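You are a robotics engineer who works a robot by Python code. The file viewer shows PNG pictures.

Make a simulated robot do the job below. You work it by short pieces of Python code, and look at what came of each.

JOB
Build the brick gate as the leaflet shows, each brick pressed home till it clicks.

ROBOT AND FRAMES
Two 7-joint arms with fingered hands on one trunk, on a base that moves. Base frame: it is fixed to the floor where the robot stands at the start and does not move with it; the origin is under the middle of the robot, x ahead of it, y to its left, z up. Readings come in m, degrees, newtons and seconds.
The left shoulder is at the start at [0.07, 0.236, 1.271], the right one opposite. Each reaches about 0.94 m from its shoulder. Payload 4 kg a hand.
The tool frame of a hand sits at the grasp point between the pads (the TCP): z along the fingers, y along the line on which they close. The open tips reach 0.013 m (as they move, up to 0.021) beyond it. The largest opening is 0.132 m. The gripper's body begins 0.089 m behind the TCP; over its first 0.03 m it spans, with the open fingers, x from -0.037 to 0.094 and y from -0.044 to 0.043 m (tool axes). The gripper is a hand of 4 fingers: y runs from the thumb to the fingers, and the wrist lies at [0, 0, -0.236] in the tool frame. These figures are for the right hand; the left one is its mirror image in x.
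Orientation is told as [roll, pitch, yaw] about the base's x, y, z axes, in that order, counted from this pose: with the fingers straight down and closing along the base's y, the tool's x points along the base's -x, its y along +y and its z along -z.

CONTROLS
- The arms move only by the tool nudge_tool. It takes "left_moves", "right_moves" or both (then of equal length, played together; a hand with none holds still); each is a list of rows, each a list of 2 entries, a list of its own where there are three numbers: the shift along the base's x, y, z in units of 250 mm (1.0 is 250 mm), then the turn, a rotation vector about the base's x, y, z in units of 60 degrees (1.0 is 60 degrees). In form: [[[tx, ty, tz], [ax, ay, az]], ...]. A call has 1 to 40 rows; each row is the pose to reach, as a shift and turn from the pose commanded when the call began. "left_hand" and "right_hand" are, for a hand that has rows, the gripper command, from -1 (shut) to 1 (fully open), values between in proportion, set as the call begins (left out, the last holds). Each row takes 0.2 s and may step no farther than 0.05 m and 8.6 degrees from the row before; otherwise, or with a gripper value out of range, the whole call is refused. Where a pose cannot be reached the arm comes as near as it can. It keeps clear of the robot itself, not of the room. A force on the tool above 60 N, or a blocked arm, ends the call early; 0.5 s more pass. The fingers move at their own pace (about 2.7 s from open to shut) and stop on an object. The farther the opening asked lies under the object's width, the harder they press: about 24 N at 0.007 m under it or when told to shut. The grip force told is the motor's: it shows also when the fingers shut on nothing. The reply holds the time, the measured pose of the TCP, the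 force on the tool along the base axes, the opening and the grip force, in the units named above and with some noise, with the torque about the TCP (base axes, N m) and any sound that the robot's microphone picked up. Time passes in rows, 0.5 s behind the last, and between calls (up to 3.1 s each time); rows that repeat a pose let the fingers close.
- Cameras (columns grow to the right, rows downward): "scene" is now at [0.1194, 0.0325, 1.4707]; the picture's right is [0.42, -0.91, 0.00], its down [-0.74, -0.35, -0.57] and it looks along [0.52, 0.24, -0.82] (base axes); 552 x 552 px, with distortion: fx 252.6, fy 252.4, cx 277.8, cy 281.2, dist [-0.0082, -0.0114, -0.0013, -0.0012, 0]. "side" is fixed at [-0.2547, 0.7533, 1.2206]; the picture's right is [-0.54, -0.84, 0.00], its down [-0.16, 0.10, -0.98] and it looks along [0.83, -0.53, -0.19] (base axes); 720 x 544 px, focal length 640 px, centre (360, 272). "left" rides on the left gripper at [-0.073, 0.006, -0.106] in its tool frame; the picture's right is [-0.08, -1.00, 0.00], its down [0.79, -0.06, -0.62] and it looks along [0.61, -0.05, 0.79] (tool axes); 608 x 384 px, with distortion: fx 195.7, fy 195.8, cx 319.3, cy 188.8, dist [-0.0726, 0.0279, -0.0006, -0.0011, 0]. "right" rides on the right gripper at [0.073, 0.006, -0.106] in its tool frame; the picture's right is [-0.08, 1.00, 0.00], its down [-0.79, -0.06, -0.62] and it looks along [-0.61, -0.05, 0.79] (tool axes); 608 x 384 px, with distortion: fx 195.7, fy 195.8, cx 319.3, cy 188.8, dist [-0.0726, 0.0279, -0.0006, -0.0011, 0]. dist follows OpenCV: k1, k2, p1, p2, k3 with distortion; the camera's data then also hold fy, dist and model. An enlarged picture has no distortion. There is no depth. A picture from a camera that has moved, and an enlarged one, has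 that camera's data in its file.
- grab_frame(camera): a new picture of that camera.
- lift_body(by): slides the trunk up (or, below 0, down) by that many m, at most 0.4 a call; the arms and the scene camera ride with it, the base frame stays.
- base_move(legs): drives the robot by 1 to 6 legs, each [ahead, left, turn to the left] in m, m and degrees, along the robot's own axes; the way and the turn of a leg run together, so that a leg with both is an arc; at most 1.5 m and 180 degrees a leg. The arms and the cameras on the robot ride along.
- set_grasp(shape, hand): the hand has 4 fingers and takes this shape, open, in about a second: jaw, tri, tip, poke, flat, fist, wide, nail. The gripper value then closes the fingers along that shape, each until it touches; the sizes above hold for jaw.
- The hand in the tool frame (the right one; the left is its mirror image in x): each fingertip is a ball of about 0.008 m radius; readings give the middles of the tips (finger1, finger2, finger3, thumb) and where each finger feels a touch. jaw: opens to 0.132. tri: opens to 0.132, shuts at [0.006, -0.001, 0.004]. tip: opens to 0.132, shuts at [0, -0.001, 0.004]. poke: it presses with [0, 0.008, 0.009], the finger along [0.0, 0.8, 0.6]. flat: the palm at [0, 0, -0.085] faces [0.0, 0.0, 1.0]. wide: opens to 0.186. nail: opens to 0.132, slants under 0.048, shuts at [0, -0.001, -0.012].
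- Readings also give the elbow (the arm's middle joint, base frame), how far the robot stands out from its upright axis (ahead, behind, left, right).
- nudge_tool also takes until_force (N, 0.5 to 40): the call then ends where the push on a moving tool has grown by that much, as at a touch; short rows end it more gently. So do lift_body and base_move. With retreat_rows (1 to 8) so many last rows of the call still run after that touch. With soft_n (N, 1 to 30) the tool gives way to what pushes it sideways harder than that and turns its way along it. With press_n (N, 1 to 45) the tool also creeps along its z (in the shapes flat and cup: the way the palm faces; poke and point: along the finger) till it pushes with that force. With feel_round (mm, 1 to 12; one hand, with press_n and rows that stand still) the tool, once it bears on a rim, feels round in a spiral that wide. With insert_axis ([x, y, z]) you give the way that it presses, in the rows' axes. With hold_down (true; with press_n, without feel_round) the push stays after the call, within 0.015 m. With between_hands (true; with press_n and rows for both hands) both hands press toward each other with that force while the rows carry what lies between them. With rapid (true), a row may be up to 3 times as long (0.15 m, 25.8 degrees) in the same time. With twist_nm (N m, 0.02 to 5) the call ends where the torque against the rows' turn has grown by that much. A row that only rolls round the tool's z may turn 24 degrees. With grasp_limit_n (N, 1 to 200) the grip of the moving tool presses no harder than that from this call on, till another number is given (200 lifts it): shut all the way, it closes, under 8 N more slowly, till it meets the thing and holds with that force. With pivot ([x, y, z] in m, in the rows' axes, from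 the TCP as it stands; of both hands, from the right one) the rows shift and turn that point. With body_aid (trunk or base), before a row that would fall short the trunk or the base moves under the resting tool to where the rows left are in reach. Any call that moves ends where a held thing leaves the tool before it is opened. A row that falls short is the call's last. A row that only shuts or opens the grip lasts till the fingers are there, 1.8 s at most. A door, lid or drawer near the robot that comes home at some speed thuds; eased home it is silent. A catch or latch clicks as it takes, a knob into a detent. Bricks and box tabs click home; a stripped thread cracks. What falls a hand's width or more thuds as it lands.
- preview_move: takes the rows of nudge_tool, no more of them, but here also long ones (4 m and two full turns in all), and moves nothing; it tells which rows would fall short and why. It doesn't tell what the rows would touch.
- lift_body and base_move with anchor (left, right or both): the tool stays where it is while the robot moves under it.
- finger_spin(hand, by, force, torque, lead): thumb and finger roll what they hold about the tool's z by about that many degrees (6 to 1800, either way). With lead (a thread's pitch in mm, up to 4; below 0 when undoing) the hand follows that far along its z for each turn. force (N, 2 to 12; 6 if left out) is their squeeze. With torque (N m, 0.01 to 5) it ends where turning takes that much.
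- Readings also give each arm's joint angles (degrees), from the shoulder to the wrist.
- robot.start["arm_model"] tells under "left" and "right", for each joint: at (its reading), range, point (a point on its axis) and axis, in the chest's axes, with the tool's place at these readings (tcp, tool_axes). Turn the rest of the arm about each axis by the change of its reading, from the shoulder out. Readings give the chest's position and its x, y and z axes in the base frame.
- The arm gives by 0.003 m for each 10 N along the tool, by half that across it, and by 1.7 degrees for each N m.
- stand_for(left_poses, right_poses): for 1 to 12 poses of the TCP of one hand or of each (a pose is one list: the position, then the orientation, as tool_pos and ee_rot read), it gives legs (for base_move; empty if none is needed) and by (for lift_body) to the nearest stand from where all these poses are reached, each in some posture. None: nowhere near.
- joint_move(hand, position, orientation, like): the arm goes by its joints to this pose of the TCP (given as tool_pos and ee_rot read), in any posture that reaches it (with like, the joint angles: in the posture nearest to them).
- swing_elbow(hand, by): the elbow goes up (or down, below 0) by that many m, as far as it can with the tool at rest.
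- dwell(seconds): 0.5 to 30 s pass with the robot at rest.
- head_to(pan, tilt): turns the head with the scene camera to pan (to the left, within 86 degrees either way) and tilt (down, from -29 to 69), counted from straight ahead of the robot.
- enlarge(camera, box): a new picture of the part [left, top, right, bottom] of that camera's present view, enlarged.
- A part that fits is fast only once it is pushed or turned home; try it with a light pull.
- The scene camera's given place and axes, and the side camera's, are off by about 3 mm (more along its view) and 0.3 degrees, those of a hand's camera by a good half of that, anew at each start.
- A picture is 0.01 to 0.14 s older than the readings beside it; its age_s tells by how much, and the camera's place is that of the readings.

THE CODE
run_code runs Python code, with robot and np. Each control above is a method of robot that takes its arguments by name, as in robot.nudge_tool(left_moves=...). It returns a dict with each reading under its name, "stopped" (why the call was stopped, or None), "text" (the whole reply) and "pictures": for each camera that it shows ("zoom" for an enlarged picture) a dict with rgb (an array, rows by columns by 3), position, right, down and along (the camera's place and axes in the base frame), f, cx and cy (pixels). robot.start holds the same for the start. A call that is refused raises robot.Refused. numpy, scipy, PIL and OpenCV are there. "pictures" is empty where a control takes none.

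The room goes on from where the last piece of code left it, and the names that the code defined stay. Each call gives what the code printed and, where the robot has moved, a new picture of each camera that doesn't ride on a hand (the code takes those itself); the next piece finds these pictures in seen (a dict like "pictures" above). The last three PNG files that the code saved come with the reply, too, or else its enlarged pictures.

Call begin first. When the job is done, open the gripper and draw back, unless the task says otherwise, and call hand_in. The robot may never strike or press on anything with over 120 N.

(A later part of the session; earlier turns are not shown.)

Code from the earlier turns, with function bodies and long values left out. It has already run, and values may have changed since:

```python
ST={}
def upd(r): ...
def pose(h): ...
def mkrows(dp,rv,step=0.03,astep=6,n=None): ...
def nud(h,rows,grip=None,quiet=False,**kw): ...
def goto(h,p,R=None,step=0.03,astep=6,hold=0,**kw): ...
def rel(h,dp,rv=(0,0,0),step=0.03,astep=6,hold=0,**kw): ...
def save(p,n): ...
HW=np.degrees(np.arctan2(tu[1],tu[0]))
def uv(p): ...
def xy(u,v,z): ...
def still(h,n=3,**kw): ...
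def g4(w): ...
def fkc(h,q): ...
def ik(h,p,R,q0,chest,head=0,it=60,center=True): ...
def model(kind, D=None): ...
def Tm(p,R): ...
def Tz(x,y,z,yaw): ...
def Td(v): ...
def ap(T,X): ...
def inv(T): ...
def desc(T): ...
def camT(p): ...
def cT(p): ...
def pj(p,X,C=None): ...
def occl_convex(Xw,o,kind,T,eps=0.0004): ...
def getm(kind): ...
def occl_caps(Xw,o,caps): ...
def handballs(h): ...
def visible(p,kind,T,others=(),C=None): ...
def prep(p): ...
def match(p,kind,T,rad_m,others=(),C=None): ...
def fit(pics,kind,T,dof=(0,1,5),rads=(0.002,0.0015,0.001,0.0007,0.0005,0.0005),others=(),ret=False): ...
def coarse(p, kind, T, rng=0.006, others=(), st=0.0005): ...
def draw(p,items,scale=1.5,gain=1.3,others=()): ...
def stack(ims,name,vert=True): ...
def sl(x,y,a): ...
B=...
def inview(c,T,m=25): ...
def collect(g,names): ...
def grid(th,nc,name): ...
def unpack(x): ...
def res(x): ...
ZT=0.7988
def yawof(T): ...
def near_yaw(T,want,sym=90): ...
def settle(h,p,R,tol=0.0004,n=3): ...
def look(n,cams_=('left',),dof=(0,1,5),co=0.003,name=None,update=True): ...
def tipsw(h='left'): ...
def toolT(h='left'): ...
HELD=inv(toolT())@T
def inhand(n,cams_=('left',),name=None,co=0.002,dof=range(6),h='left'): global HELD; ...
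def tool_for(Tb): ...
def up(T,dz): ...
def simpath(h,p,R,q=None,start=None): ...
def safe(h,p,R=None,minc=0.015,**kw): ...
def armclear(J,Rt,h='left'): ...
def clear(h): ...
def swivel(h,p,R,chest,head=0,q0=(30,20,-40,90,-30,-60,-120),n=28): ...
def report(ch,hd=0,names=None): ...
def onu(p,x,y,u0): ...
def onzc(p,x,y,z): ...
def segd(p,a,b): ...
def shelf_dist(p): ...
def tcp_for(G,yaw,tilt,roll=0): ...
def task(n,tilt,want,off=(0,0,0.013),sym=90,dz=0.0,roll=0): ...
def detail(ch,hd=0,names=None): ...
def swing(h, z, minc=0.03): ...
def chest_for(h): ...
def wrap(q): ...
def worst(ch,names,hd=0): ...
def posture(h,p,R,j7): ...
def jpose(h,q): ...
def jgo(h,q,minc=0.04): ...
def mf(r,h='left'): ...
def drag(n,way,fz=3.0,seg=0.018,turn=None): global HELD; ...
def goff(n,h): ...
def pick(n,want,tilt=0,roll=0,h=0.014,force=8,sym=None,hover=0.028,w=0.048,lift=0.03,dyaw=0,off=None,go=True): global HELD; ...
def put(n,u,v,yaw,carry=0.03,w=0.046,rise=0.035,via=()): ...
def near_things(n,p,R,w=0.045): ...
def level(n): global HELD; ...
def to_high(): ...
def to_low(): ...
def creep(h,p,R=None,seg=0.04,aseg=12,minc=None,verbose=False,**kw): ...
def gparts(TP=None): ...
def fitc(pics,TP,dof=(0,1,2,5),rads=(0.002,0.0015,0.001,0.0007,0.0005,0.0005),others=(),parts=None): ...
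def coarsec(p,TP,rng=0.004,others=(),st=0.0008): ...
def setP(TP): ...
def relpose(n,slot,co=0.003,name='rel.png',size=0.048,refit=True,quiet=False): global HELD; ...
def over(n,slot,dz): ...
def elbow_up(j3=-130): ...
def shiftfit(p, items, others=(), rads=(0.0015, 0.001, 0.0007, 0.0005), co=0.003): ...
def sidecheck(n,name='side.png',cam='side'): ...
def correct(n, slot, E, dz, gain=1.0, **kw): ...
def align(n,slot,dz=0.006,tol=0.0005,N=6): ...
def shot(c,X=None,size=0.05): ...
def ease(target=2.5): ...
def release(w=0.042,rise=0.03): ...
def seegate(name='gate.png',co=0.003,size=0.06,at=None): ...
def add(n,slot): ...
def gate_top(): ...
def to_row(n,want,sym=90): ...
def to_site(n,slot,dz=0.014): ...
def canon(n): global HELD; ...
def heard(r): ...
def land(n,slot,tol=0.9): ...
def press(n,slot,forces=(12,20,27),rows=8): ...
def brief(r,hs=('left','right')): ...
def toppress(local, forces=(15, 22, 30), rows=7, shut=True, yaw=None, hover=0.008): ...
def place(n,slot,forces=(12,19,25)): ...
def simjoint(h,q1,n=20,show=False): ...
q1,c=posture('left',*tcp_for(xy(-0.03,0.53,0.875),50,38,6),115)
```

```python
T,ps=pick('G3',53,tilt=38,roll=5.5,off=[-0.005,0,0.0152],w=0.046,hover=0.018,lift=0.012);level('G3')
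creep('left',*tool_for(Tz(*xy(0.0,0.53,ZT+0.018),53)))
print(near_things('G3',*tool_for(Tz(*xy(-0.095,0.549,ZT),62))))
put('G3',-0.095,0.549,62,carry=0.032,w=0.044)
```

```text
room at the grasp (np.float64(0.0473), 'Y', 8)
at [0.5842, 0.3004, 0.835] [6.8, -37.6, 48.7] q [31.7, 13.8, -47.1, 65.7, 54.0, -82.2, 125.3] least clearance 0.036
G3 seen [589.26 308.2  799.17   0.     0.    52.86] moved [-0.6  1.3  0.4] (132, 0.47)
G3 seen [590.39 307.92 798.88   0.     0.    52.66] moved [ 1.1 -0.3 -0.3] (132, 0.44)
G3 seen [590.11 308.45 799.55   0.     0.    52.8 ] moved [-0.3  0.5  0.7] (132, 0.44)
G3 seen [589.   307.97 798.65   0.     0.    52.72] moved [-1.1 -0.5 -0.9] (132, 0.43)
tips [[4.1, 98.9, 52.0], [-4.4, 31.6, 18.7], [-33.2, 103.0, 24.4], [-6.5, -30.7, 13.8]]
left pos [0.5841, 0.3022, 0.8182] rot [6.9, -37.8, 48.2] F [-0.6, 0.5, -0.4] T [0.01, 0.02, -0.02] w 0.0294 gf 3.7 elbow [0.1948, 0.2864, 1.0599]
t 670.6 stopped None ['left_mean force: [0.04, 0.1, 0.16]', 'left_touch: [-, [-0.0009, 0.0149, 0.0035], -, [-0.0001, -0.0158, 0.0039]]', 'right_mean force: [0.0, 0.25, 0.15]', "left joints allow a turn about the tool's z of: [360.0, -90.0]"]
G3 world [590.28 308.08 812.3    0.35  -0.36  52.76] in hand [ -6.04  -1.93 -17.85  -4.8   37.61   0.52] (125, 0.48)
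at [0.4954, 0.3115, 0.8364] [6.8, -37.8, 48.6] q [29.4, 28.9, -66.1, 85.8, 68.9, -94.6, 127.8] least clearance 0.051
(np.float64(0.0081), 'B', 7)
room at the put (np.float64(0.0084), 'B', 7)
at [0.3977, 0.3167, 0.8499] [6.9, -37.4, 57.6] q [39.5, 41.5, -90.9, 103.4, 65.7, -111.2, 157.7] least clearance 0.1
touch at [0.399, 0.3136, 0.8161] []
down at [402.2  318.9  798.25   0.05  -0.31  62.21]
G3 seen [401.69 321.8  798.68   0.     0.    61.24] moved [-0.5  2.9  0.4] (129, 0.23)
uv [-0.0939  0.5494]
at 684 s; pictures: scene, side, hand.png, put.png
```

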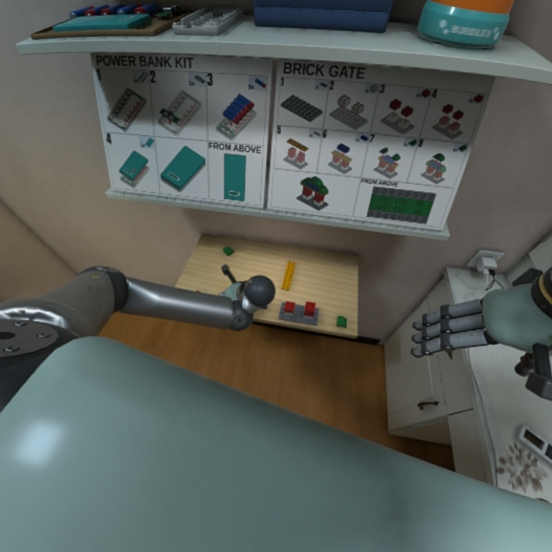

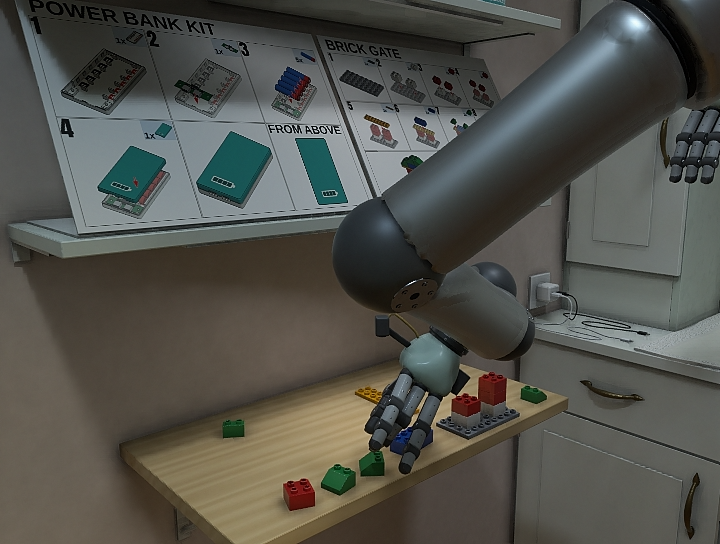

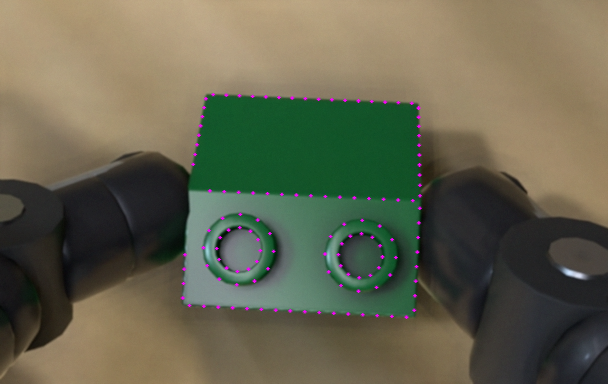

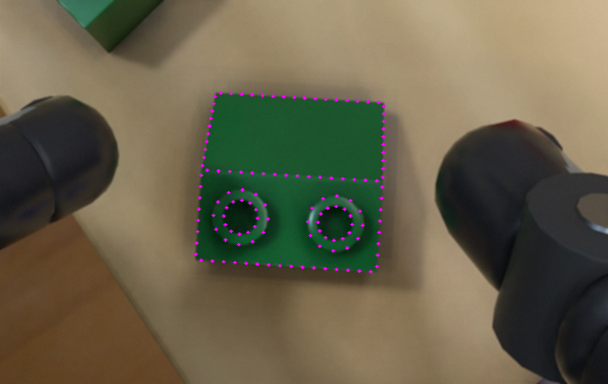

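```python
creep('left',*tcp_for(xy(-0.05,0.52,0.87),25,36,10),seg=0.05,grip=g4(0.04))
def thumb_at(G,yaw,tilt,roll):
    _,R=tcp_for(G,yaw,tilt,roll);return np.array(G)-R@np.array(ST['left_fingertips'][3]),R
k,T=B['Y'];G=ap(T,[0,0,0.0177])
creep('left',*thumb_at(G+[0,0,0.015],HW,36,10),verbose=True)
T,ps=look('Y',dof=(0,1,2,5),name='a.png');G=ap(T,[0,0,0.0177])
goto('left',*thumb_at(G+[0,0,0.005],HW,36,10),step=0.003,until_force=4,quiet=True);still('left',1,quiet=True)
T,ps=look('Y',dof=(0,1,2,5),name='a.png');G=ap(T,[0,0,0.0177]);print(ap(inv(T),tipsw())*1000)
r=goto('left',*thumb_at(G-[0,0,0.004],HW,36,10),step=0.001,until_force=3);r=still('left',3)
T,ps=look('Y',dof=(0,1,2,5),name='a.png');print(ap(inv(T),tipsw())*1000)
```

```text
at [0.4449, 0.2981, 0.8755] [12.6, -35.5, 17.3] q [19.2, 41.0, -62.5, 110.6, 63.4, -88.3, 110.4] least clearance 0.079
   [15.3, 33.8, -53.6, 106.3, 59.2, -83.9, 103.9] [0.0995, 0.4067, 1.0589] 0.077
   [13.7, 27.7, -47.4, 102.2, 53.3, -79.7, 100.4] [0.0954, 0.3746, 1.0404] 0.077
   [13.5, 21.9, -41.4, 97.6, 46.4, -76.3, 97.9] [0.1023, 0.3443, 1.0305] 0.079
   [14.3, 17.1, -38.5, 92.8, 41.1, -72.4, 96.8] [0.1092, 0.3177, 1.0223] 0.08
   [15.8, 12.1, -34.3, 87.0, 34.6, -68.6, 96.0] [0.1197, 0.2893, 1.0207] 0.067
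at [0.5728, 0.202, 0.8392] [12.0, -35.5, 2.0] q [15.8, 12.1, -34.3, 87.0, 34.6, -68.6, 96.0] least clearance 0.067
Y seen [578.4  175.86 800.08   0.     0.     7.17] moved [-0.1  1.9  1.3] (407, 0.26)
Y seen [578.89 174.7  799.27   0.     0.     7.12] moved [ 0.5 -1.2 -0.8] (394, 0.28)
[[  8.6871 128.1876  70.9206]
 [  0.191   62.6257  32.9418]
 [-29.2892 131.7067  43.624 ]
 [  1.9254   4.3461  23.7953]]
touch at [0.5715, 0.2037, 0.8268] []
left pos [0.5713, 0.2037, 0.8267] rot [12.1, -35.4, 1.6] F [0.4, 1.4, 2.2] T [-0.06, -0.04, 0.02] w 0.0393 gf 0.2 elbow [0.1137, 0.2877, 1.0193]
t 696.9 stopped None ['left_mean force: [0.3, -0.25, 1.51]', 'left_touch: [-, -, -, [0.0057, -0.0326, 0.0139]]', 'right_mean force: [0.2, 0.11, 0.38]', "left joints allow a turn about the tool's z of: [360.0, -60.0]"]
Y seen [578.53 174.12 799.95   0.     0.     7.1 ] moved [-0.4 -0.6  0.7] (402, 0.3)
[[  7.0564 124.7729  64.7324]
 [ -1.7763  58.9331  27.3152]
 [-30.875  128.2695  37.3706]
 [ -0.869    2.3773  19.2831]]
at 697 s; pictures: scene, side, a.png
```

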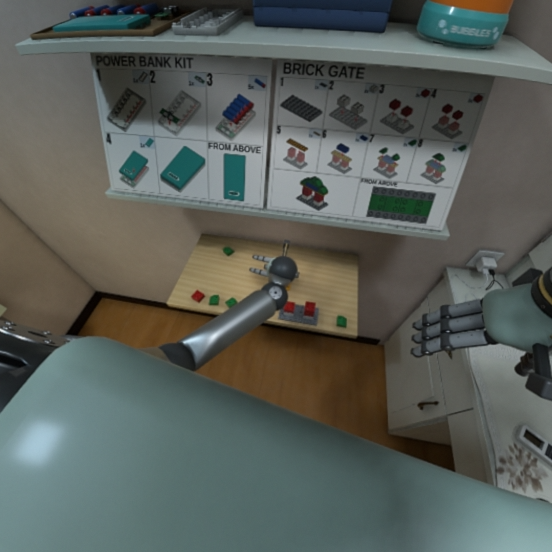

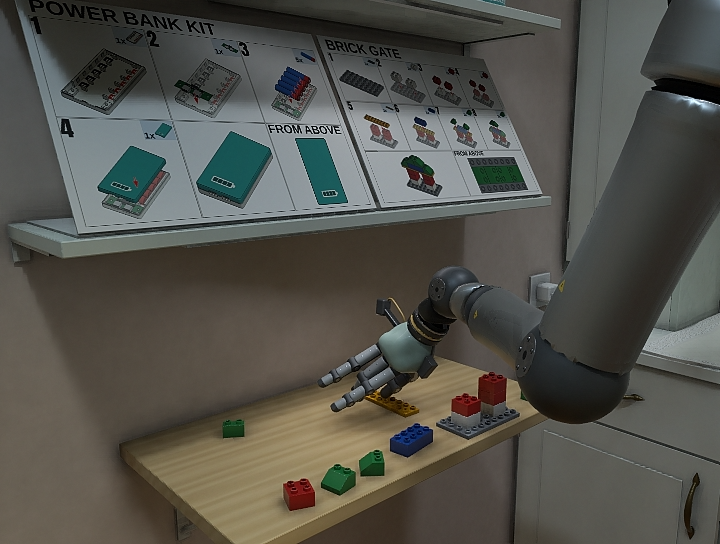

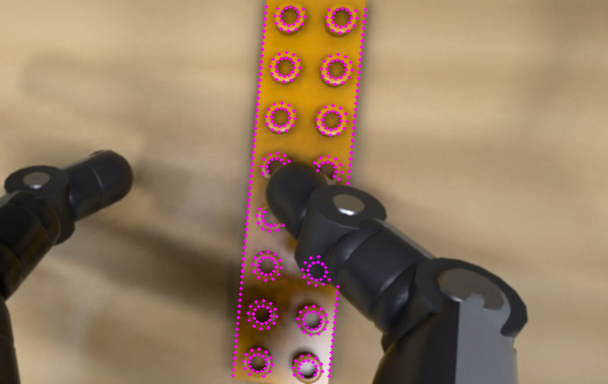

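```python
def drag1(n,way,fz=3.0,seg=0.02,f0=1.5):
    global HELD
    k,T=B[n];HELD=inv(toolT())@T;f=f0
    for tgt in way:
        for it in range(25):
            c=(toolT()@HELD)[:3,3];d=xy(tgt[0],tgt[1],0)[:2]-c[:2];L=np.linalg.norm(d)
            if L<0.0035:break
            d=d*min(1,seg/L);dz=float(np.clip((f-fz)*0.00025,-0.0008,0.0008))
            rows=mkrows(np.r_[d,dz],[0,0,0],step=0.004);rows+=[rows[-1]]*3
            r=nud('left',rows,quiet=True);F=mf(r);f=F[2]
            T=toolT()@HELD;T=Tz(T[0,3],T[1,3],T[2,3],yawof(T));p=shot('left',T[:3,3]+[0,0,.008],0.075);T=coarse(p,k,T,0.005,st=0.001)
            T,q=fit([p],k,T,dof=(0,1,2,5),rads=(0.003,0.002,0.0015,0.001,0.0007,0.0005));B[n]=(k,T);HELD=inv(p['tool']['left'])@T
            tp=(ap(inv(T),tipsw())[3]*1000).round(1)
            print(uv(T[:3,3]).round(4),'yaw %.1f z %.4f'%(yawof(T),T[2,3]),'F',F,'thumb',tp,q,clear('left')['arm'])
            save(draw(p,[(k,T)],1),'a.png')
            if r['stopped'] or 'leant' in r['text'] or np.linalg.norm(F)>9 or clear('left')['arm']<0.03 or abs(yawof(T)-HW)>14 or np.hypot(*tp[:2])>10 or q[0]<250 or q[1]>0.7: raise RuntimeError('drag')
drag1('Y',[(0.02,0.41),(0.016,0.56)])
```

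```text
[0.0442 0.3885] yaw 7.0 z 0.7997 F [ 1.2  -0.21  3.38] thumb [-1.2  2.3 18.8] (443, 0.27) 0.087
[0.0315 0.4017] yaw 7.3 z 0.7992 F [ 0.26 -0.86  3.02] thumb [-3.1  1.4 19.6] (450, 0.27) 0.098
[0.0205 0.4121] yaw 7.3 z 0.8004 F [ 0.32 -0.19  2.68] thumb [-2.3  1.8 17.5] (446, 0.28) 0.106
[0.0184 0.4322] yaw 7.4 z 0.7988 F [-0.29 -0.52  1.63] thumb [-2.9  1.7 20.8] (447, 0.26) 0.106
[0.0189 0.4509] yaw 6.1 z 0.7995 F [ 0.08 -1.44  2.83] thumb [-3.4  3.3 18.3] (447, 0.25) 0.108
[0.0169 0.4669] yaw 5.4 z 0.7998 F [ 0.14 -1.24  4.46] thumb [-3.   6.2 18.4] (440, 0.27) 0.109
[0.0173 0.4897] yaw 5.2 z 0.8004 F [ 0.12 -0.56  2.24] thumb [-1.7  5.  19.4] (441, 0.27) 0.106
[0.017  0.5092] yaw 6.2 z 0.8003 F [-0.49 -0.93  2.49] thumb [-1.7  4.7 17.8] (444, 0.26) 0.108
[0.0164 0.5282] yaw 6.4 z 0.8008 F [ 0.16 -0.96  3.44] thumb [-1.5  4.9 17.9] (446, 0.27) 0.108
[0.0162 0.5509] yaw 7.1 z 0.8001 F [ 0.01 -0.65  1.93] thumb [-3.3  4.9 19. ] (436, 0.28) 0.108
[0.0182 0.5569] yaw 7.6 z 0.8004 F [-0.65 -1.21  2.69] thumb [-1.9  4.7 18.9] (446, 0.27) 0.106
[0.0178 0.5601] yaw 7.8 z 0.7990 F [ 0.59 -0.32  2.75] thumb [-3.1  6.  19.7] (438, 0.25) 0.108
at 718 s; pictures: scene, side, a.png
```

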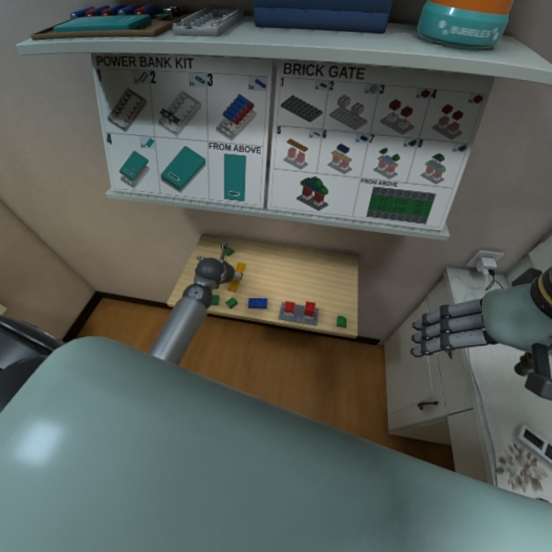

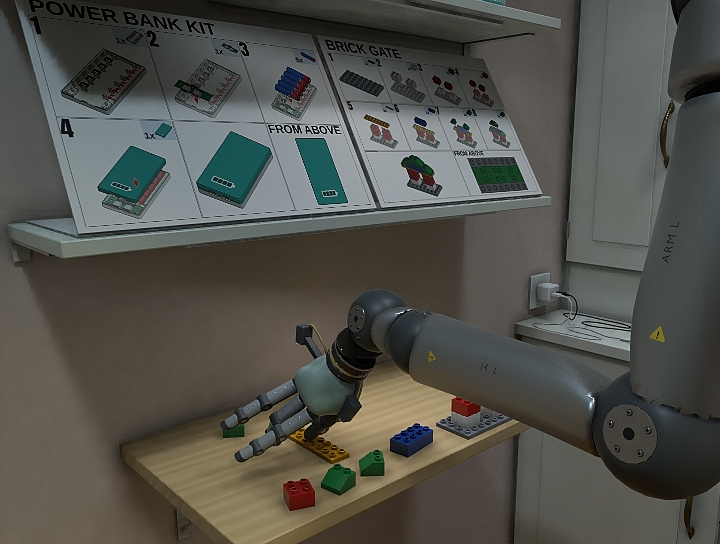

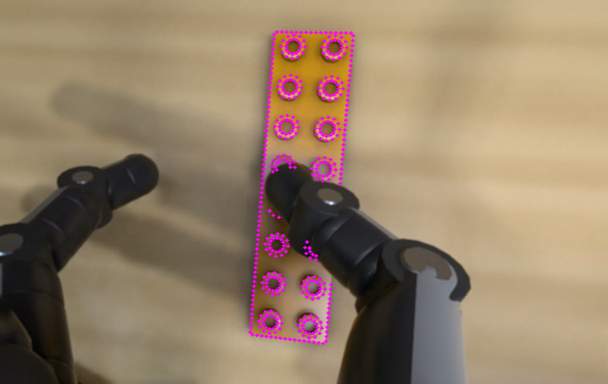

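```python
drag1('Y',[(0.015,0.69),(0.0,0.728),(-0.082,0.73)],f0=2.8)
r=rel('left',[0,0,0.004],step=0.001,quiet=True);r=rel('left',[0,0,0.03],step=0.006,hold=1,quiet=True)
T,ps=look('Y',dof=(0,1,2,5),name='a.png');print(uv(T[:3,3]),ST['left_joint angles'])
```

```text
[0.0169 0.5785] yaw 8.9 z 0.7998 F [ 0.   -1.68  4.33] thumb [-1.6  6.6 19.2] (435, 0.25) 0.107
[0.0163 0.6013] yaw 10.6 z 0.8008 F [-0.28 -0.16  1.91] thumb [-2.4  5.7 19. ] (438, 0.26) 0.107
[0.0165 0.621 ] yaw 12.0 z 0.8002 F [ 0.3  -1.78  5.16] thumb [-1.6  5.8 18.3] (436, 0.26) 0.108
[0.0145 0.6424] yaw 13.0 z 0.8000 F [ 0.31 -0.81  2.4 ] thumb [ 0.1  3.1 20.1] (424, 0.27) 0.106
[0.015  0.6604] yaw 13.4 z 0.8008 F [ 0.03 -0.94  3.29] thumb [-2.6  6.4 17.6] (419, 0.26) 0.109
[0.0155 0.6834] yaw 14.9 z 0.7998 F [ 0.08 -1.29  3.69] thumb [ 0.7  3.9 17. ] (421, 0.26) 0.109
[0.0166 0.6891] yaw 15.0 z 0.8016 F [ 0.11 -1.17  2.74] thumb [-0.1  7.1 16.9] (405, 0.25) 0.107
[0.0088 0.7077] yaw 16.3 z 0.8012 F [ 0.02 -0.11  1.69] thumb [-0.1  7.3 19. ] (398, 0.24) 0.107
[0.0003 0.7253] yaw 16.7 z 0.7998 F [ 1.42 -0.98  4.79] thumb [-2.6  5.7 18.4] (408, 0.23) 0.11
[0.0024 0.7303] yaw 17.5 z 0.7997 F [-0.7  -0.24  1.52] thumb [-2.8  6.2 19.2] (400, 0.24) 0.109
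[-0.0177  0.7307] yaw 17.4 z 0.7986 F [0.66 0.44 2.74] thumb [-1.   6.8 19.9] (395, 0.23) 0.113
[-0.0372  0.7296] yaw 17.4 z 0.8012 F [ 1.26 -0.07  4.15] thumb [-0.9  5.5 18.9] (410, 0.24) 0.118
[-0.0582  0.728 ] yaw 17.5 z 0.8009 F [ 1.84 -0.02  4.09] thumb [ 0.3  6.9 17.6] (390, 0.24) 0.127
[-0.0778  0.7305] yaw 17.6 z 0.7997 F [ 0.98 -0.28  4.02] thumb [-1.4  6.2 19.9] (406, 0.23) 0.137
[-0.0809  0.7312] yaw 17.7 z 0.8005 F [ 0.32 -0.31  2.59] thumb [-1.9  4.5 17.7] (421, 0.22) 0.14
Y seen [385.56 502.75 799.74   0.     0.    17.71] moved [-1.  -0.7 -0.8] (372, 0.23)
[-0.082   0.7307] [-9.7, 6.3, 46.6, 107.5, -49.6, -58.5, 106.0]
at 749 s; pictures: scene, side, a.png
```

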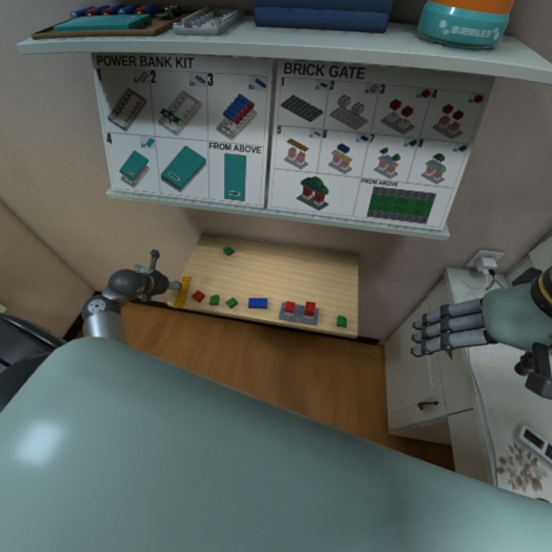

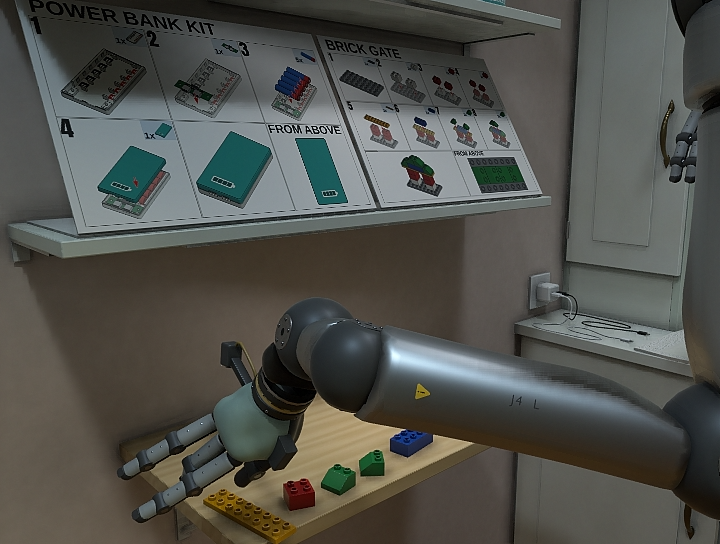

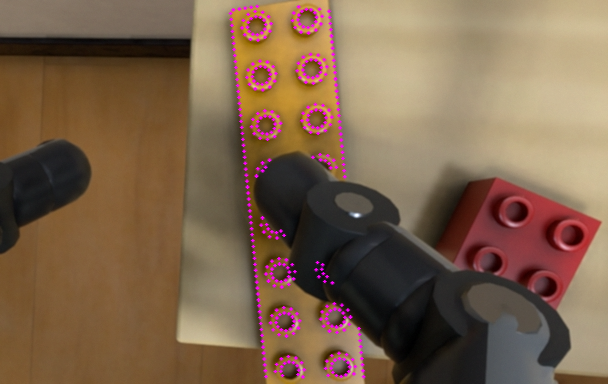

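```python
creep('left',*tcp_for(xy(-0.03,0.66,0.865),-10,38,5.5),seg=0.04,grip=g4(0.046))
print(simpath('left',*task('G1',38,-24,off=(-0.005,0,0.015),sym=180,dz=0.018,roll=5.5)))
creep('left',*tcp_for(xy(0.075,0.655,0.838),-18,38,5.5),seg=0.035,verbose=True)
T,ps=pick('G1',-24,tilt=38,roll=5.5,off=[-0.005,0,0.0152],w=0.046,hover=0.018,lift=0.012,dyaw=6);level('G1')
```

```text
at [0.4473, 0.442, 0.8672] [6.9, -37.8, -14.4] q [-0.7, 7.4, 42.3, 101.9, -68.2, -55.6, 109.9] least clearance 0.079
(np.float64(0.039), np.float64(0.039), array([ 22.2837,  18.6558,  26.243 ,  62.2025, -53.5677, -47.6866,  87.2796]))
   [2.2, 9.3, 40.1, 96.4, -65.3, -55.0, 106.4] [0.0376, 0.3115, 1.008] 0.078
   [5.6, 11.7, 37.7, 90.1, -62.5, -53.5, 102.3] [0.0596, 0.3227, 1.0162] 0.08
   [9.4, 13.9, 35.0, 83.4, -59.8, -52.9, 98.9] [0.0785, 0.3354, 1.0246] 0.068
   [12.8, 15.9, 32.3, 76.8, -56.1, -50.4, 94.3] [0.1002, 0.3494, 1.0273] 0.055
at [0.5516, 0.4539, 0.8417] [7.4, -37.9, -22.4] q [12.8, 15.9, 32.3, 76.8, -56.1, -50.4, 94.3] least clearance 0.055
room at the grasp (np.float64(0.134), 'G3', 8)
at [0.6036, 0.4362, 0.8355] [7.2, -37.8, -23.0] q [19.8, 16.5, 25.7, 67.3, -47.5, -49.4, 89.3] least clearance 0.04
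G1 seen [608.31 432.32 799.17   0.     0.   -24.17] moved [-0.4  0.5  0.4] (132, 0.47)
G1 seen [608.8  432.14 799.23   0.     0.   -24.18] moved [ 0.5 -0.2  0.1] (132, 0.56)
G1 seen [609.37 431.71 799.24   0.     0.   -24.03] moved [ 0.6 -0.4  0. ] (132, 0.55)
G1 seen [608.44 431.95 799.14   0.     0.   -23.99] moved [-0.9  0.2 -0.1] (132, 0.51)
tips [[-5.7, 101.1, 51.8], [-7.8, 32.2, 17.5], [-41.1, 97.1, 20.6], [-2.3, -31.8, 13.2]]
left pos [0.602, 0.435, 0.8171] rot [7.2, -37.7, -22.8] F [1.0, -0.3, 3.0] T [-0.05, 0.01, 0.02] w 0.0263 gf 8.4 elbow [0.1394, 0.3447, 1.0464]
t 763.7 stopped None ['left_mean force: [0.13, -0.39, 2.78]', 'left_touch: [-, [-0.0006, 0.0144, 0.005], -, [0.0005, -0.0206, 0.0071]]', 'right_mean force: [-0.18, -0.17, 0.01]', "left joints allow a turn about the tool's z of: [360.0, -270.0]"]
G1 world [609.33 432.57 810.49   0.62  -0.42 -23.43] in hand [ -5.    -2.96 -18.58  -8.75  36.87  -6.  ] (126, 0.37)
at 765 s; pictures: scene, side, hand.png
```

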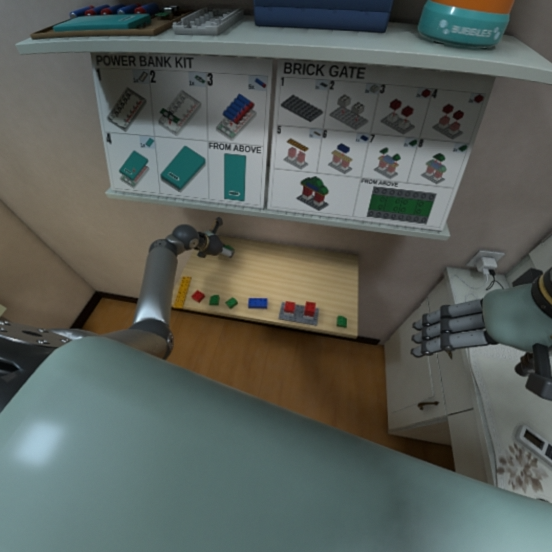

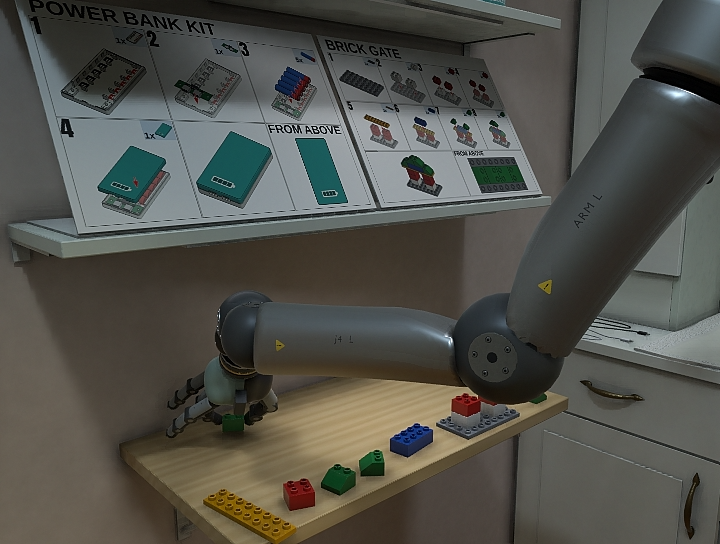

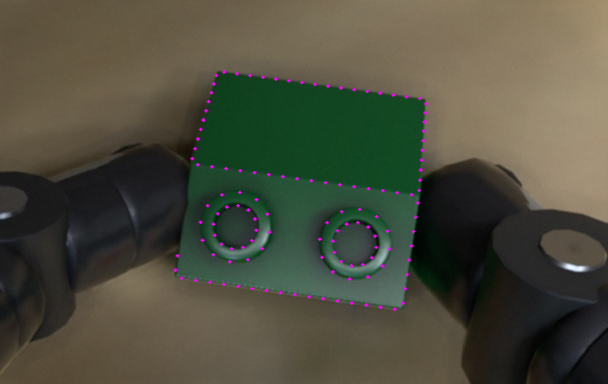

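```python
creep('left',*tool_for(Tz(*xy(0.03,0.60,ZT+0.016),-10)))
put('G1',-0.012,0.57,0,carry=0.02,rise=0.035)
creep('left',*tcp_for(xy(-0.07,0.56,0.89),9,36,2),seg=0.05)
to_high()
```

```text
at [0.5097, 0.3931, 0.8314] [7.5, -37.8, -10.0] q [-0.4, 6.8, 24.2, 96.2, -35.3, -56.1, 97.1] least clearance 0.059
room at the put (np.float64(0.0249), 'B', 8)
at [0.4702, 0.3544, 0.8392] [7.4, -37.8, 0.5] q [-10.4, 6.4, 10.5, 108.1, -8.7, -60.1, 95.7] least clearance 0.101
touch at [0.4739, 0.3559, 0.8177] []
down at [481.34 355.23 799.77   0.16  -0.1    0.18]
G1 seen [481.83 356.65 798.43   0.     0.    -0.21] moved [ 0.5  1.4 -1.3] (132, 0.36)
uv [-0.0093  0.5715]
at [0.4196, 0.3355, 0.8931] [2.3, -36.3, 7.5] q [-14.7, -1.9, 17.2, 123.1, -17.3, -71.3, 100.2] least clearance 0.079
at [0.3751, 0.2466, 0.9247] [-0.5, -35.1, 9.3] q [-19.2, 27.5, -16.0, 134.8, 10.3, -78.5, 118.9] least clearance 0.096
  least gap to the gate 0.068
joint path clearance 0.083 lowest 0.901
left pos [0.3745, 0.2476, 0.9305] rot [0.2, -34.9, 8.9] F [-0.3, -0.1, 0.9] T [-0.03, 0.03, 0.02] w 0.0471 gf 0.1 elbow [-0.0681, 0.3913, 1.0431]
t 781.4 stopped None []
  asked [-20.  25. -12. 136.   2. -80. 122.] got [-18.2, 28.3, -16.6, 135.5, 10.4, -80.3, 119.4] {'arm': np.float64(0.116)}
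  least gap to the gate 0.054
joint path clearance 0.069 lowest 0.857
left pos [0.3762, 0.2473, 0.9298] rot [-35.0, -0.1, 99.7] F [-0.2, 0.1, -0.1] T [-0.02, 0.01, 0.01] w 0.0471 gf 0.0 elbow [-0.068, 0.3934, 1.0443]
t 787.2 stopped None []
  asked [ -18.   28.  -17.  136.   10.  -80. -150.] got [-18.2, 28.8, -14.8, 135.2, 1.8, -80.2, -142.1] {'arm': np.float64(0.163)}
  least gap to the gate 0.061
joint path clearance 0.076 lowest 0.858
left pos [0.3618, 0.3262, 0.9518] rot [-0.2, -35.7, 9.1] F [0.4, -1.1, -0.5] T [0.0, 0.02, 0.01] w 0.0471 gf 0.1 elbow [0.0888, 0.573, 1.3149]
t 791.5 stopped None []
  asked [  83.   79. -117.  138.  -40.  -54. -135.] got [77.2, 79.8, -110.8, 138.4, -40.0, -55.2, -136.1] {'arm': np.float64(0.115)}
at 791 s; pictures: scene, side, put.png
```

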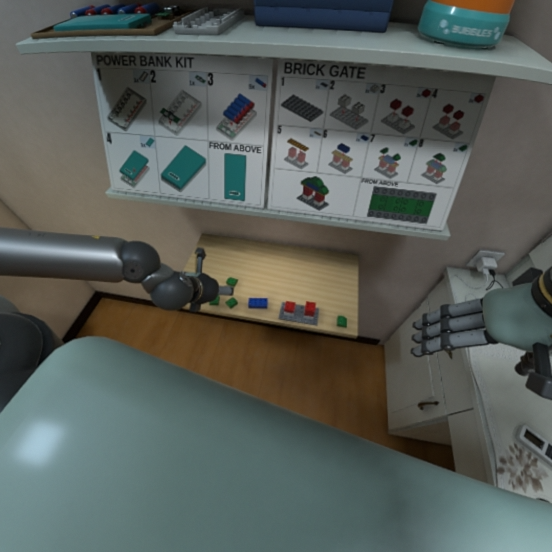

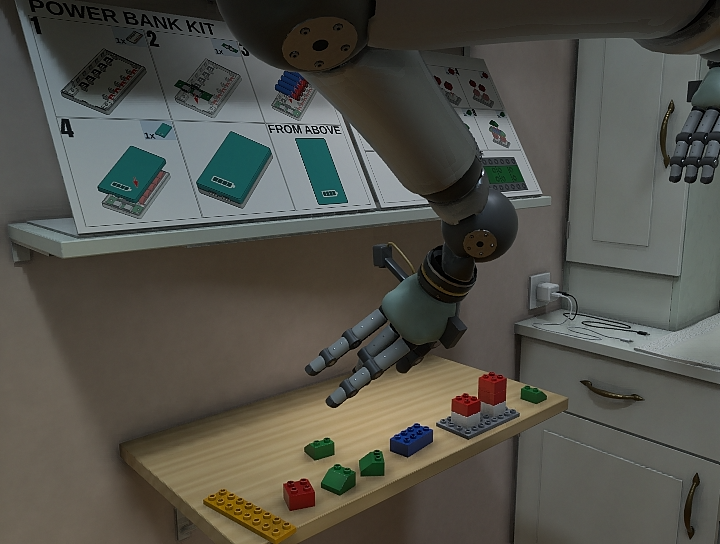

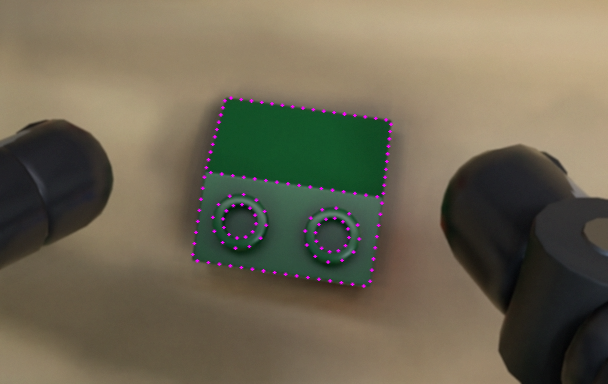

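```python
creep('left',*tcp_for(xy(-0.11,0.66,0.87),77,0),seg=0.05)
for ro in(0,2,3):print(ro,near_things('R1',*task('R1',0,77,off=(0,0,0.015),roll=ro)))
T,ps=pick('R1',77,tilt=0,roll=1.5,h=0.015,w=0.045,force=24)
ok=place('R1','Rl2');print(ok)
```

```text
at [0.37, 0.4303, 0.8761] [-0.1, 0.4, 77.2] q [81.6, 70.4, -108.0, 101.3, -64.6, -7.4, -73.2] least clearance 0.057
0 (np.float64(0.0088), 'Y', 2)
2 (np.float64(0.0099), 'Y', 2)
3 (np.float64(0.0106), 'Y', 2)
room at the grasp (np.float64(0.0096), 'Y', 2)
at [0.3789, 0.4368, 0.8458] [1.5, -0.1, 77.2] q [78.6, 66.1, -108.9, 94.3, -62.4, -6.4, -75.4] least clearance 0.031
R1 seen [383.63 438.54 798.94   0.     0.    77.55] moved [ 0.9 -0.  -1.4] (190, 0.44)
R1 seen [382.15 438.28 797.97   0.     0.    77.24] moved [-1.5 -0.3 -1. ] (185, 0.49)
R1 seen [383.51 436.8  798.91   0.     0.    77.36] moved [ 1.4 -1.5  0.9] (184, 0.45)
R1 seen [383.61 438.19 799.06   0.     0.    77.37] moved [0.1 1.4 0.2] (186, 0.5)
tips [[22.8, 101.3, 33.8], [1.1, 30.2, 14.8], [-23.0, 101.4, 32.0], [1.2, -31.5, 16.1]]
left pos [0.3834, 0.4391, 0.8182] rot [1.3, -0.2, 77.7] F [-0.2, 0.3, 0.2] T [-0.01, -0.02, 0.02] w 0.0285 gf 23.7 elbow [0.1687, 0.5343, 1.289]
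t 806.9 stopped None ['left_mean force: [-0.16, -0.26, -0.16]', 'left_touch: [-, [-0.0003, 0.0159, 0.0042], -, [0.0006, -0.0164, 0.0033]]', 'right_mean force: [0.06, 0.04, -0.05]', "left joints allow a turn about the tool's z of: [100.0, -260.0]"]
R1 world [382.77 437.44 831.46   0.36   0.67  77.73] in hand [ -0.98  -0.34 -16.96  -1.26   0.49   0.03] (173, 0.54)
at [0.3766, 0.438, 0.8586] [1.1, -0.7, 77.8] q [78.8, 67.5, -107.3, 96.6, -64.1, -7.7, -74.2] least clearance 0.038
at [0.4034, 0.2411, 0.8953] [1.1, -0.5, 98.5] q [81.8, 45.5, -104.5, 104.2, -72.4, -9.8, -23.6] least clearance 0.038
at [0.4263, 0.1253, 0.8958] [1.1, -0.5, 98.5] q [83.3, 27.3, -105.6, 95.8, -72.7, -7.0, -13.2] least clearance 0.044
elbow up: clearance 0.044 -> 0.045 least 0.043
  q [100.6, 18.8, -131.8, 99.4, -51.4, 5.1, -3.3] {'arm': np.float64(0.046)} None False
at [0.4359, 0.1284, 0.8719] [1.3, -0.7, 98.5] q [96.2, 19.1, -130.1, 95.0, -52.4, 3.8, -6.7] least clearance 0.035
brick from its place [ 2.74  0.56 10.53 -0.07 -0.59 -0.44] hand [ -1.01   0.12 -17.15  -1.27   0.11  -0.3 ] (172, 0.33) plate [439.89  93.95 799.74  98.7 ] (556, 0.27)
side view: gate shift [0.61 0.31]  brick against gate (right, down) [-0.14 -0.33]
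brick from its place [ 2.75  0.56 10.55 -0.07 -0.56 -0.45] hand [ -1.     0.11 -17.09  -1.28   0.13  -0.31] (173, 0.32) plate [439.9   93.95 799.78  98.69] (551, 0.25)
brick from its place [-0.7   0.25  5.53  0.16 -0.   -0.09] hand [ -1.     0.06 -17.12  -1.53   0.1   -0.27] (173, 0.32) plate [439.66  92.71 799.21  98.8 ] (561, 0.25)
brick from its place [-0.42 -0.52  7.24  0.22 -0.07 -0.09] hand [ -0.99   0.13 -17.1   -1.4    0.16  -0.29] (176, 0.33) plate [440.05  94.31 799.25  98.76] (567, 0.28)
brick from its place [ 0.03 -1.23  6.35  0.06 -0.14 -0.04] hand [ -0.93   0.04 -17.07  -1.56   0.09  -0.25] (174, 0.35) plate [441.26  93.45 798.57  98.86] (568, 0.28)
brick from its place [-0.13  0.04  6.51  0.03 -0.09 -0.06] hand [ -0.98   0.05 -17.12  -1.6    0.13  -0.25] (177, 0.32) plate [439.77  93.32 799.38  98.86] (566, 0.25)
touch at [0.4358, 0.1257, 0.8649] []
brick from its place [-0.17  0.15  2.98 -0.11  0.17 -0.13] hand [ -1.01   0.18 -17.01  -1.77   0.32  -0.3 ] (174, 0.29) plate [441.71  94.16 799.31  98.82] (565, 0.27)
press 12 [-2.0, 1.7, 11.4] [0.03, 0.11, -0.03] 0.0284 ['heard: click'] ['left_touch: [-, [0.0, 0.017, 0.0037], -, [-0.0002, -0.0157, 0.0016]]']
brick from its place [-0.42  0.02 -0.39 -0.35  0.34 -0.11] hand [ -1.09   0.51 -16.19  -1.96   0.46  -0.36] (158, 0.29) plate [441.22  94.22 800.04  98.81] (568, 0.24)
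eased to 2.58
open 0.0415 [0.12 0.36 0.08]
gate [440.99  94.   800.1   98.85] [-0.0901  0.3183] (959, 0.31)
True
at 836 s; pictures: scene, side, rel.png, gate.png, side.png
```

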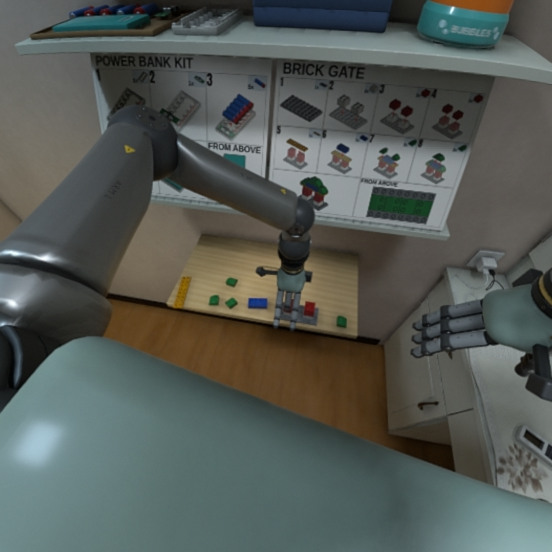

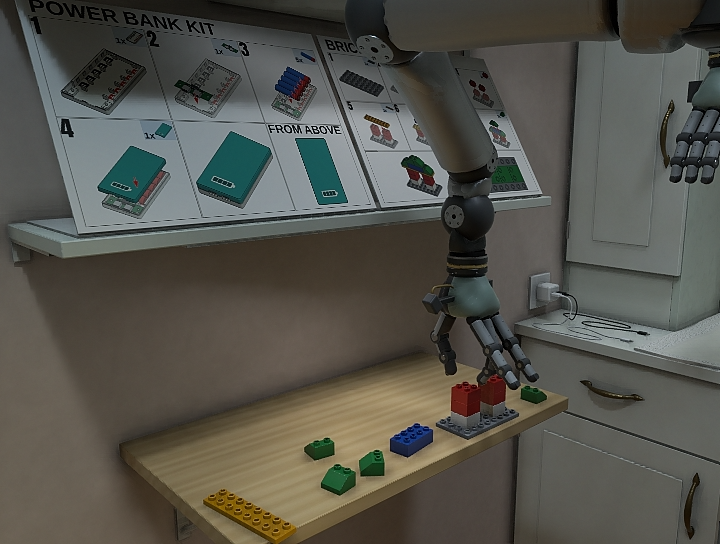

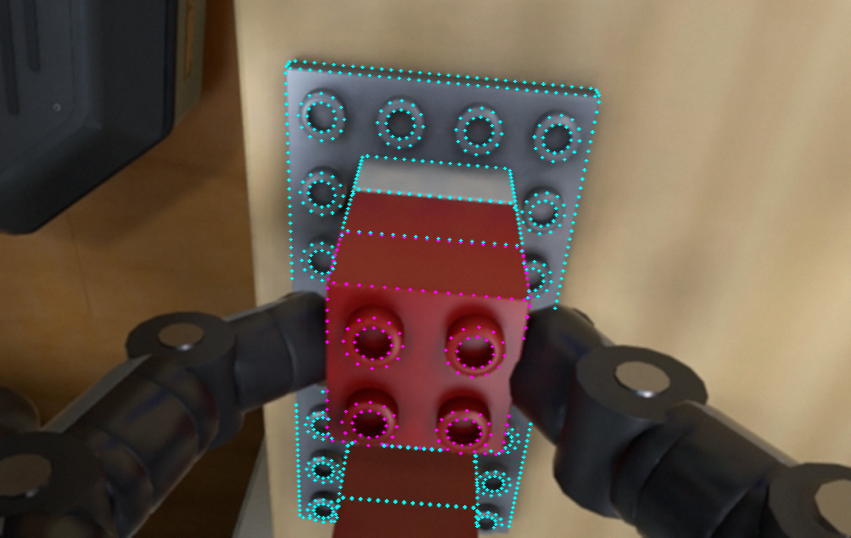

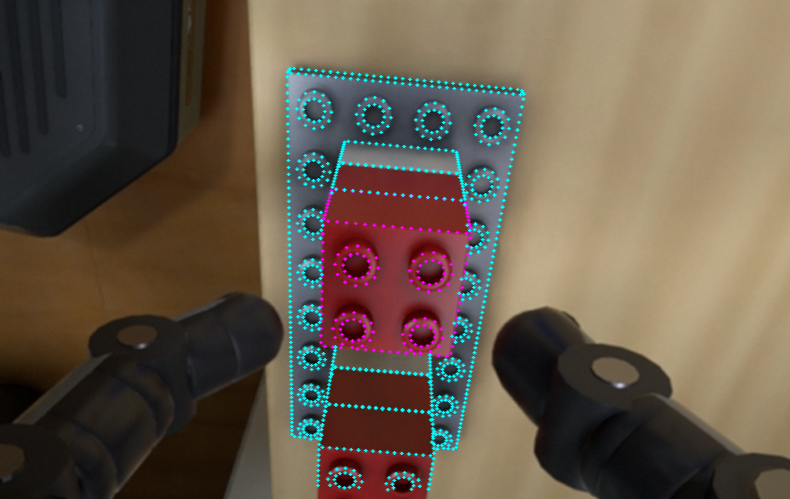

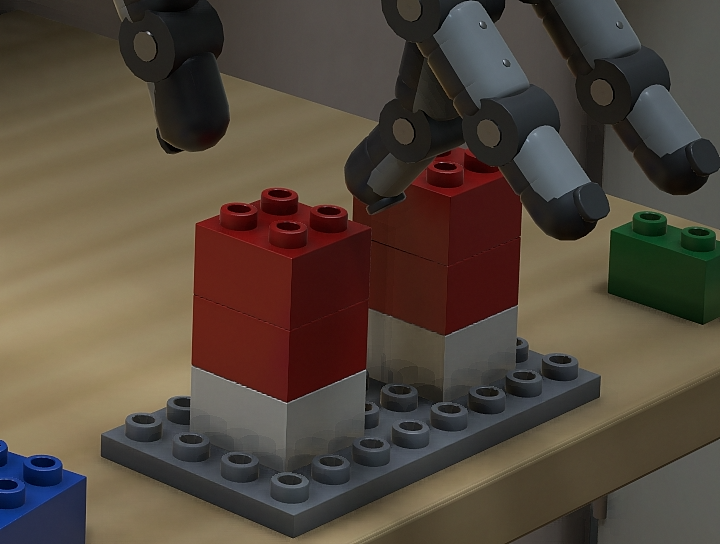

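```python
creep('left',*tcp_for(xy(-0.10,0.43,0.90),HW+90,0),seg=0.06)
creep('left',*tcp_for(xy(-0.10,0.68,0.885),30,0),seg=0.06)
creep('left',*tcp_for(xy(-0.09,0.728,0.865),17.7,0),seg=0.04)
r=upd(robot.set_grasp(shape='nail',hand='left'));print(r['left_fingertips'],r['left_gripper_width'])
for w in(0.028,0.034,0.043):
    still('left',2,grip=g4(w),grasp_limit_n=5,quiet=True);r=still('left',3,quiet=True);print(w,r['left_gripper_width'],r['left_fingertips'])
    save(shot('side',pose('left')[0]+[0,0.02,-0.01],0.065),'n%d.png'%(w*1000))
```

```text
at [0.4138, 0.2006, 0.9039] [0.2, 0.1, 99.1] q [97.5, 35.4, -124.8, 105.9, -58.9, -2.1, -12.9] least clearance 0.044
at [0.3742, 0.4498, 0.8896] [-0.1, -0.2, 30.2] q [95.7, 69.9, -123.5, 100.5, -61.7, -3.2, -120.6] least clearance 0.049
at [0.3769, 0.4976, 0.8697] [0.3, 0.2, 17.6] q [92.9, 71.0, -123.1, 92.3, -59.9, -0.4, -141.4] least clearance 0.041
[[-0.0232, 0.1013, -0.0105], [0.0, 0.073, 0.0061], [0.0229, 0.1019, -0.0127], [-0.0002, -0.072, 0.0054]] 0.1318
0.028 0.0296 [[-0.0225, 0.1002, -0.0105], [0.0005, 0.0217, -0.0111], [0.0227, 0.1038, -0.012], [0.0002, -0.024, -0.0125]]
0.034 0.0328 [[-0.0225, 0.1002, -0.0105], [0.0008, 0.0251, -0.0114], [0.0227, 0.1038, -0.012], [-0.0002, -0.0263, -0.0126]]
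0.043 0.0403 [[-0.0225, 0.1002, -0.0105], [-0.0003, 0.0287, -0.0102], [0.0227, 0.1038, -0.012], [-0.0001, -0.0307, -0.0122]]
at 855 s; pictures: scene, side, n28.png, n34.png, n43.png
```

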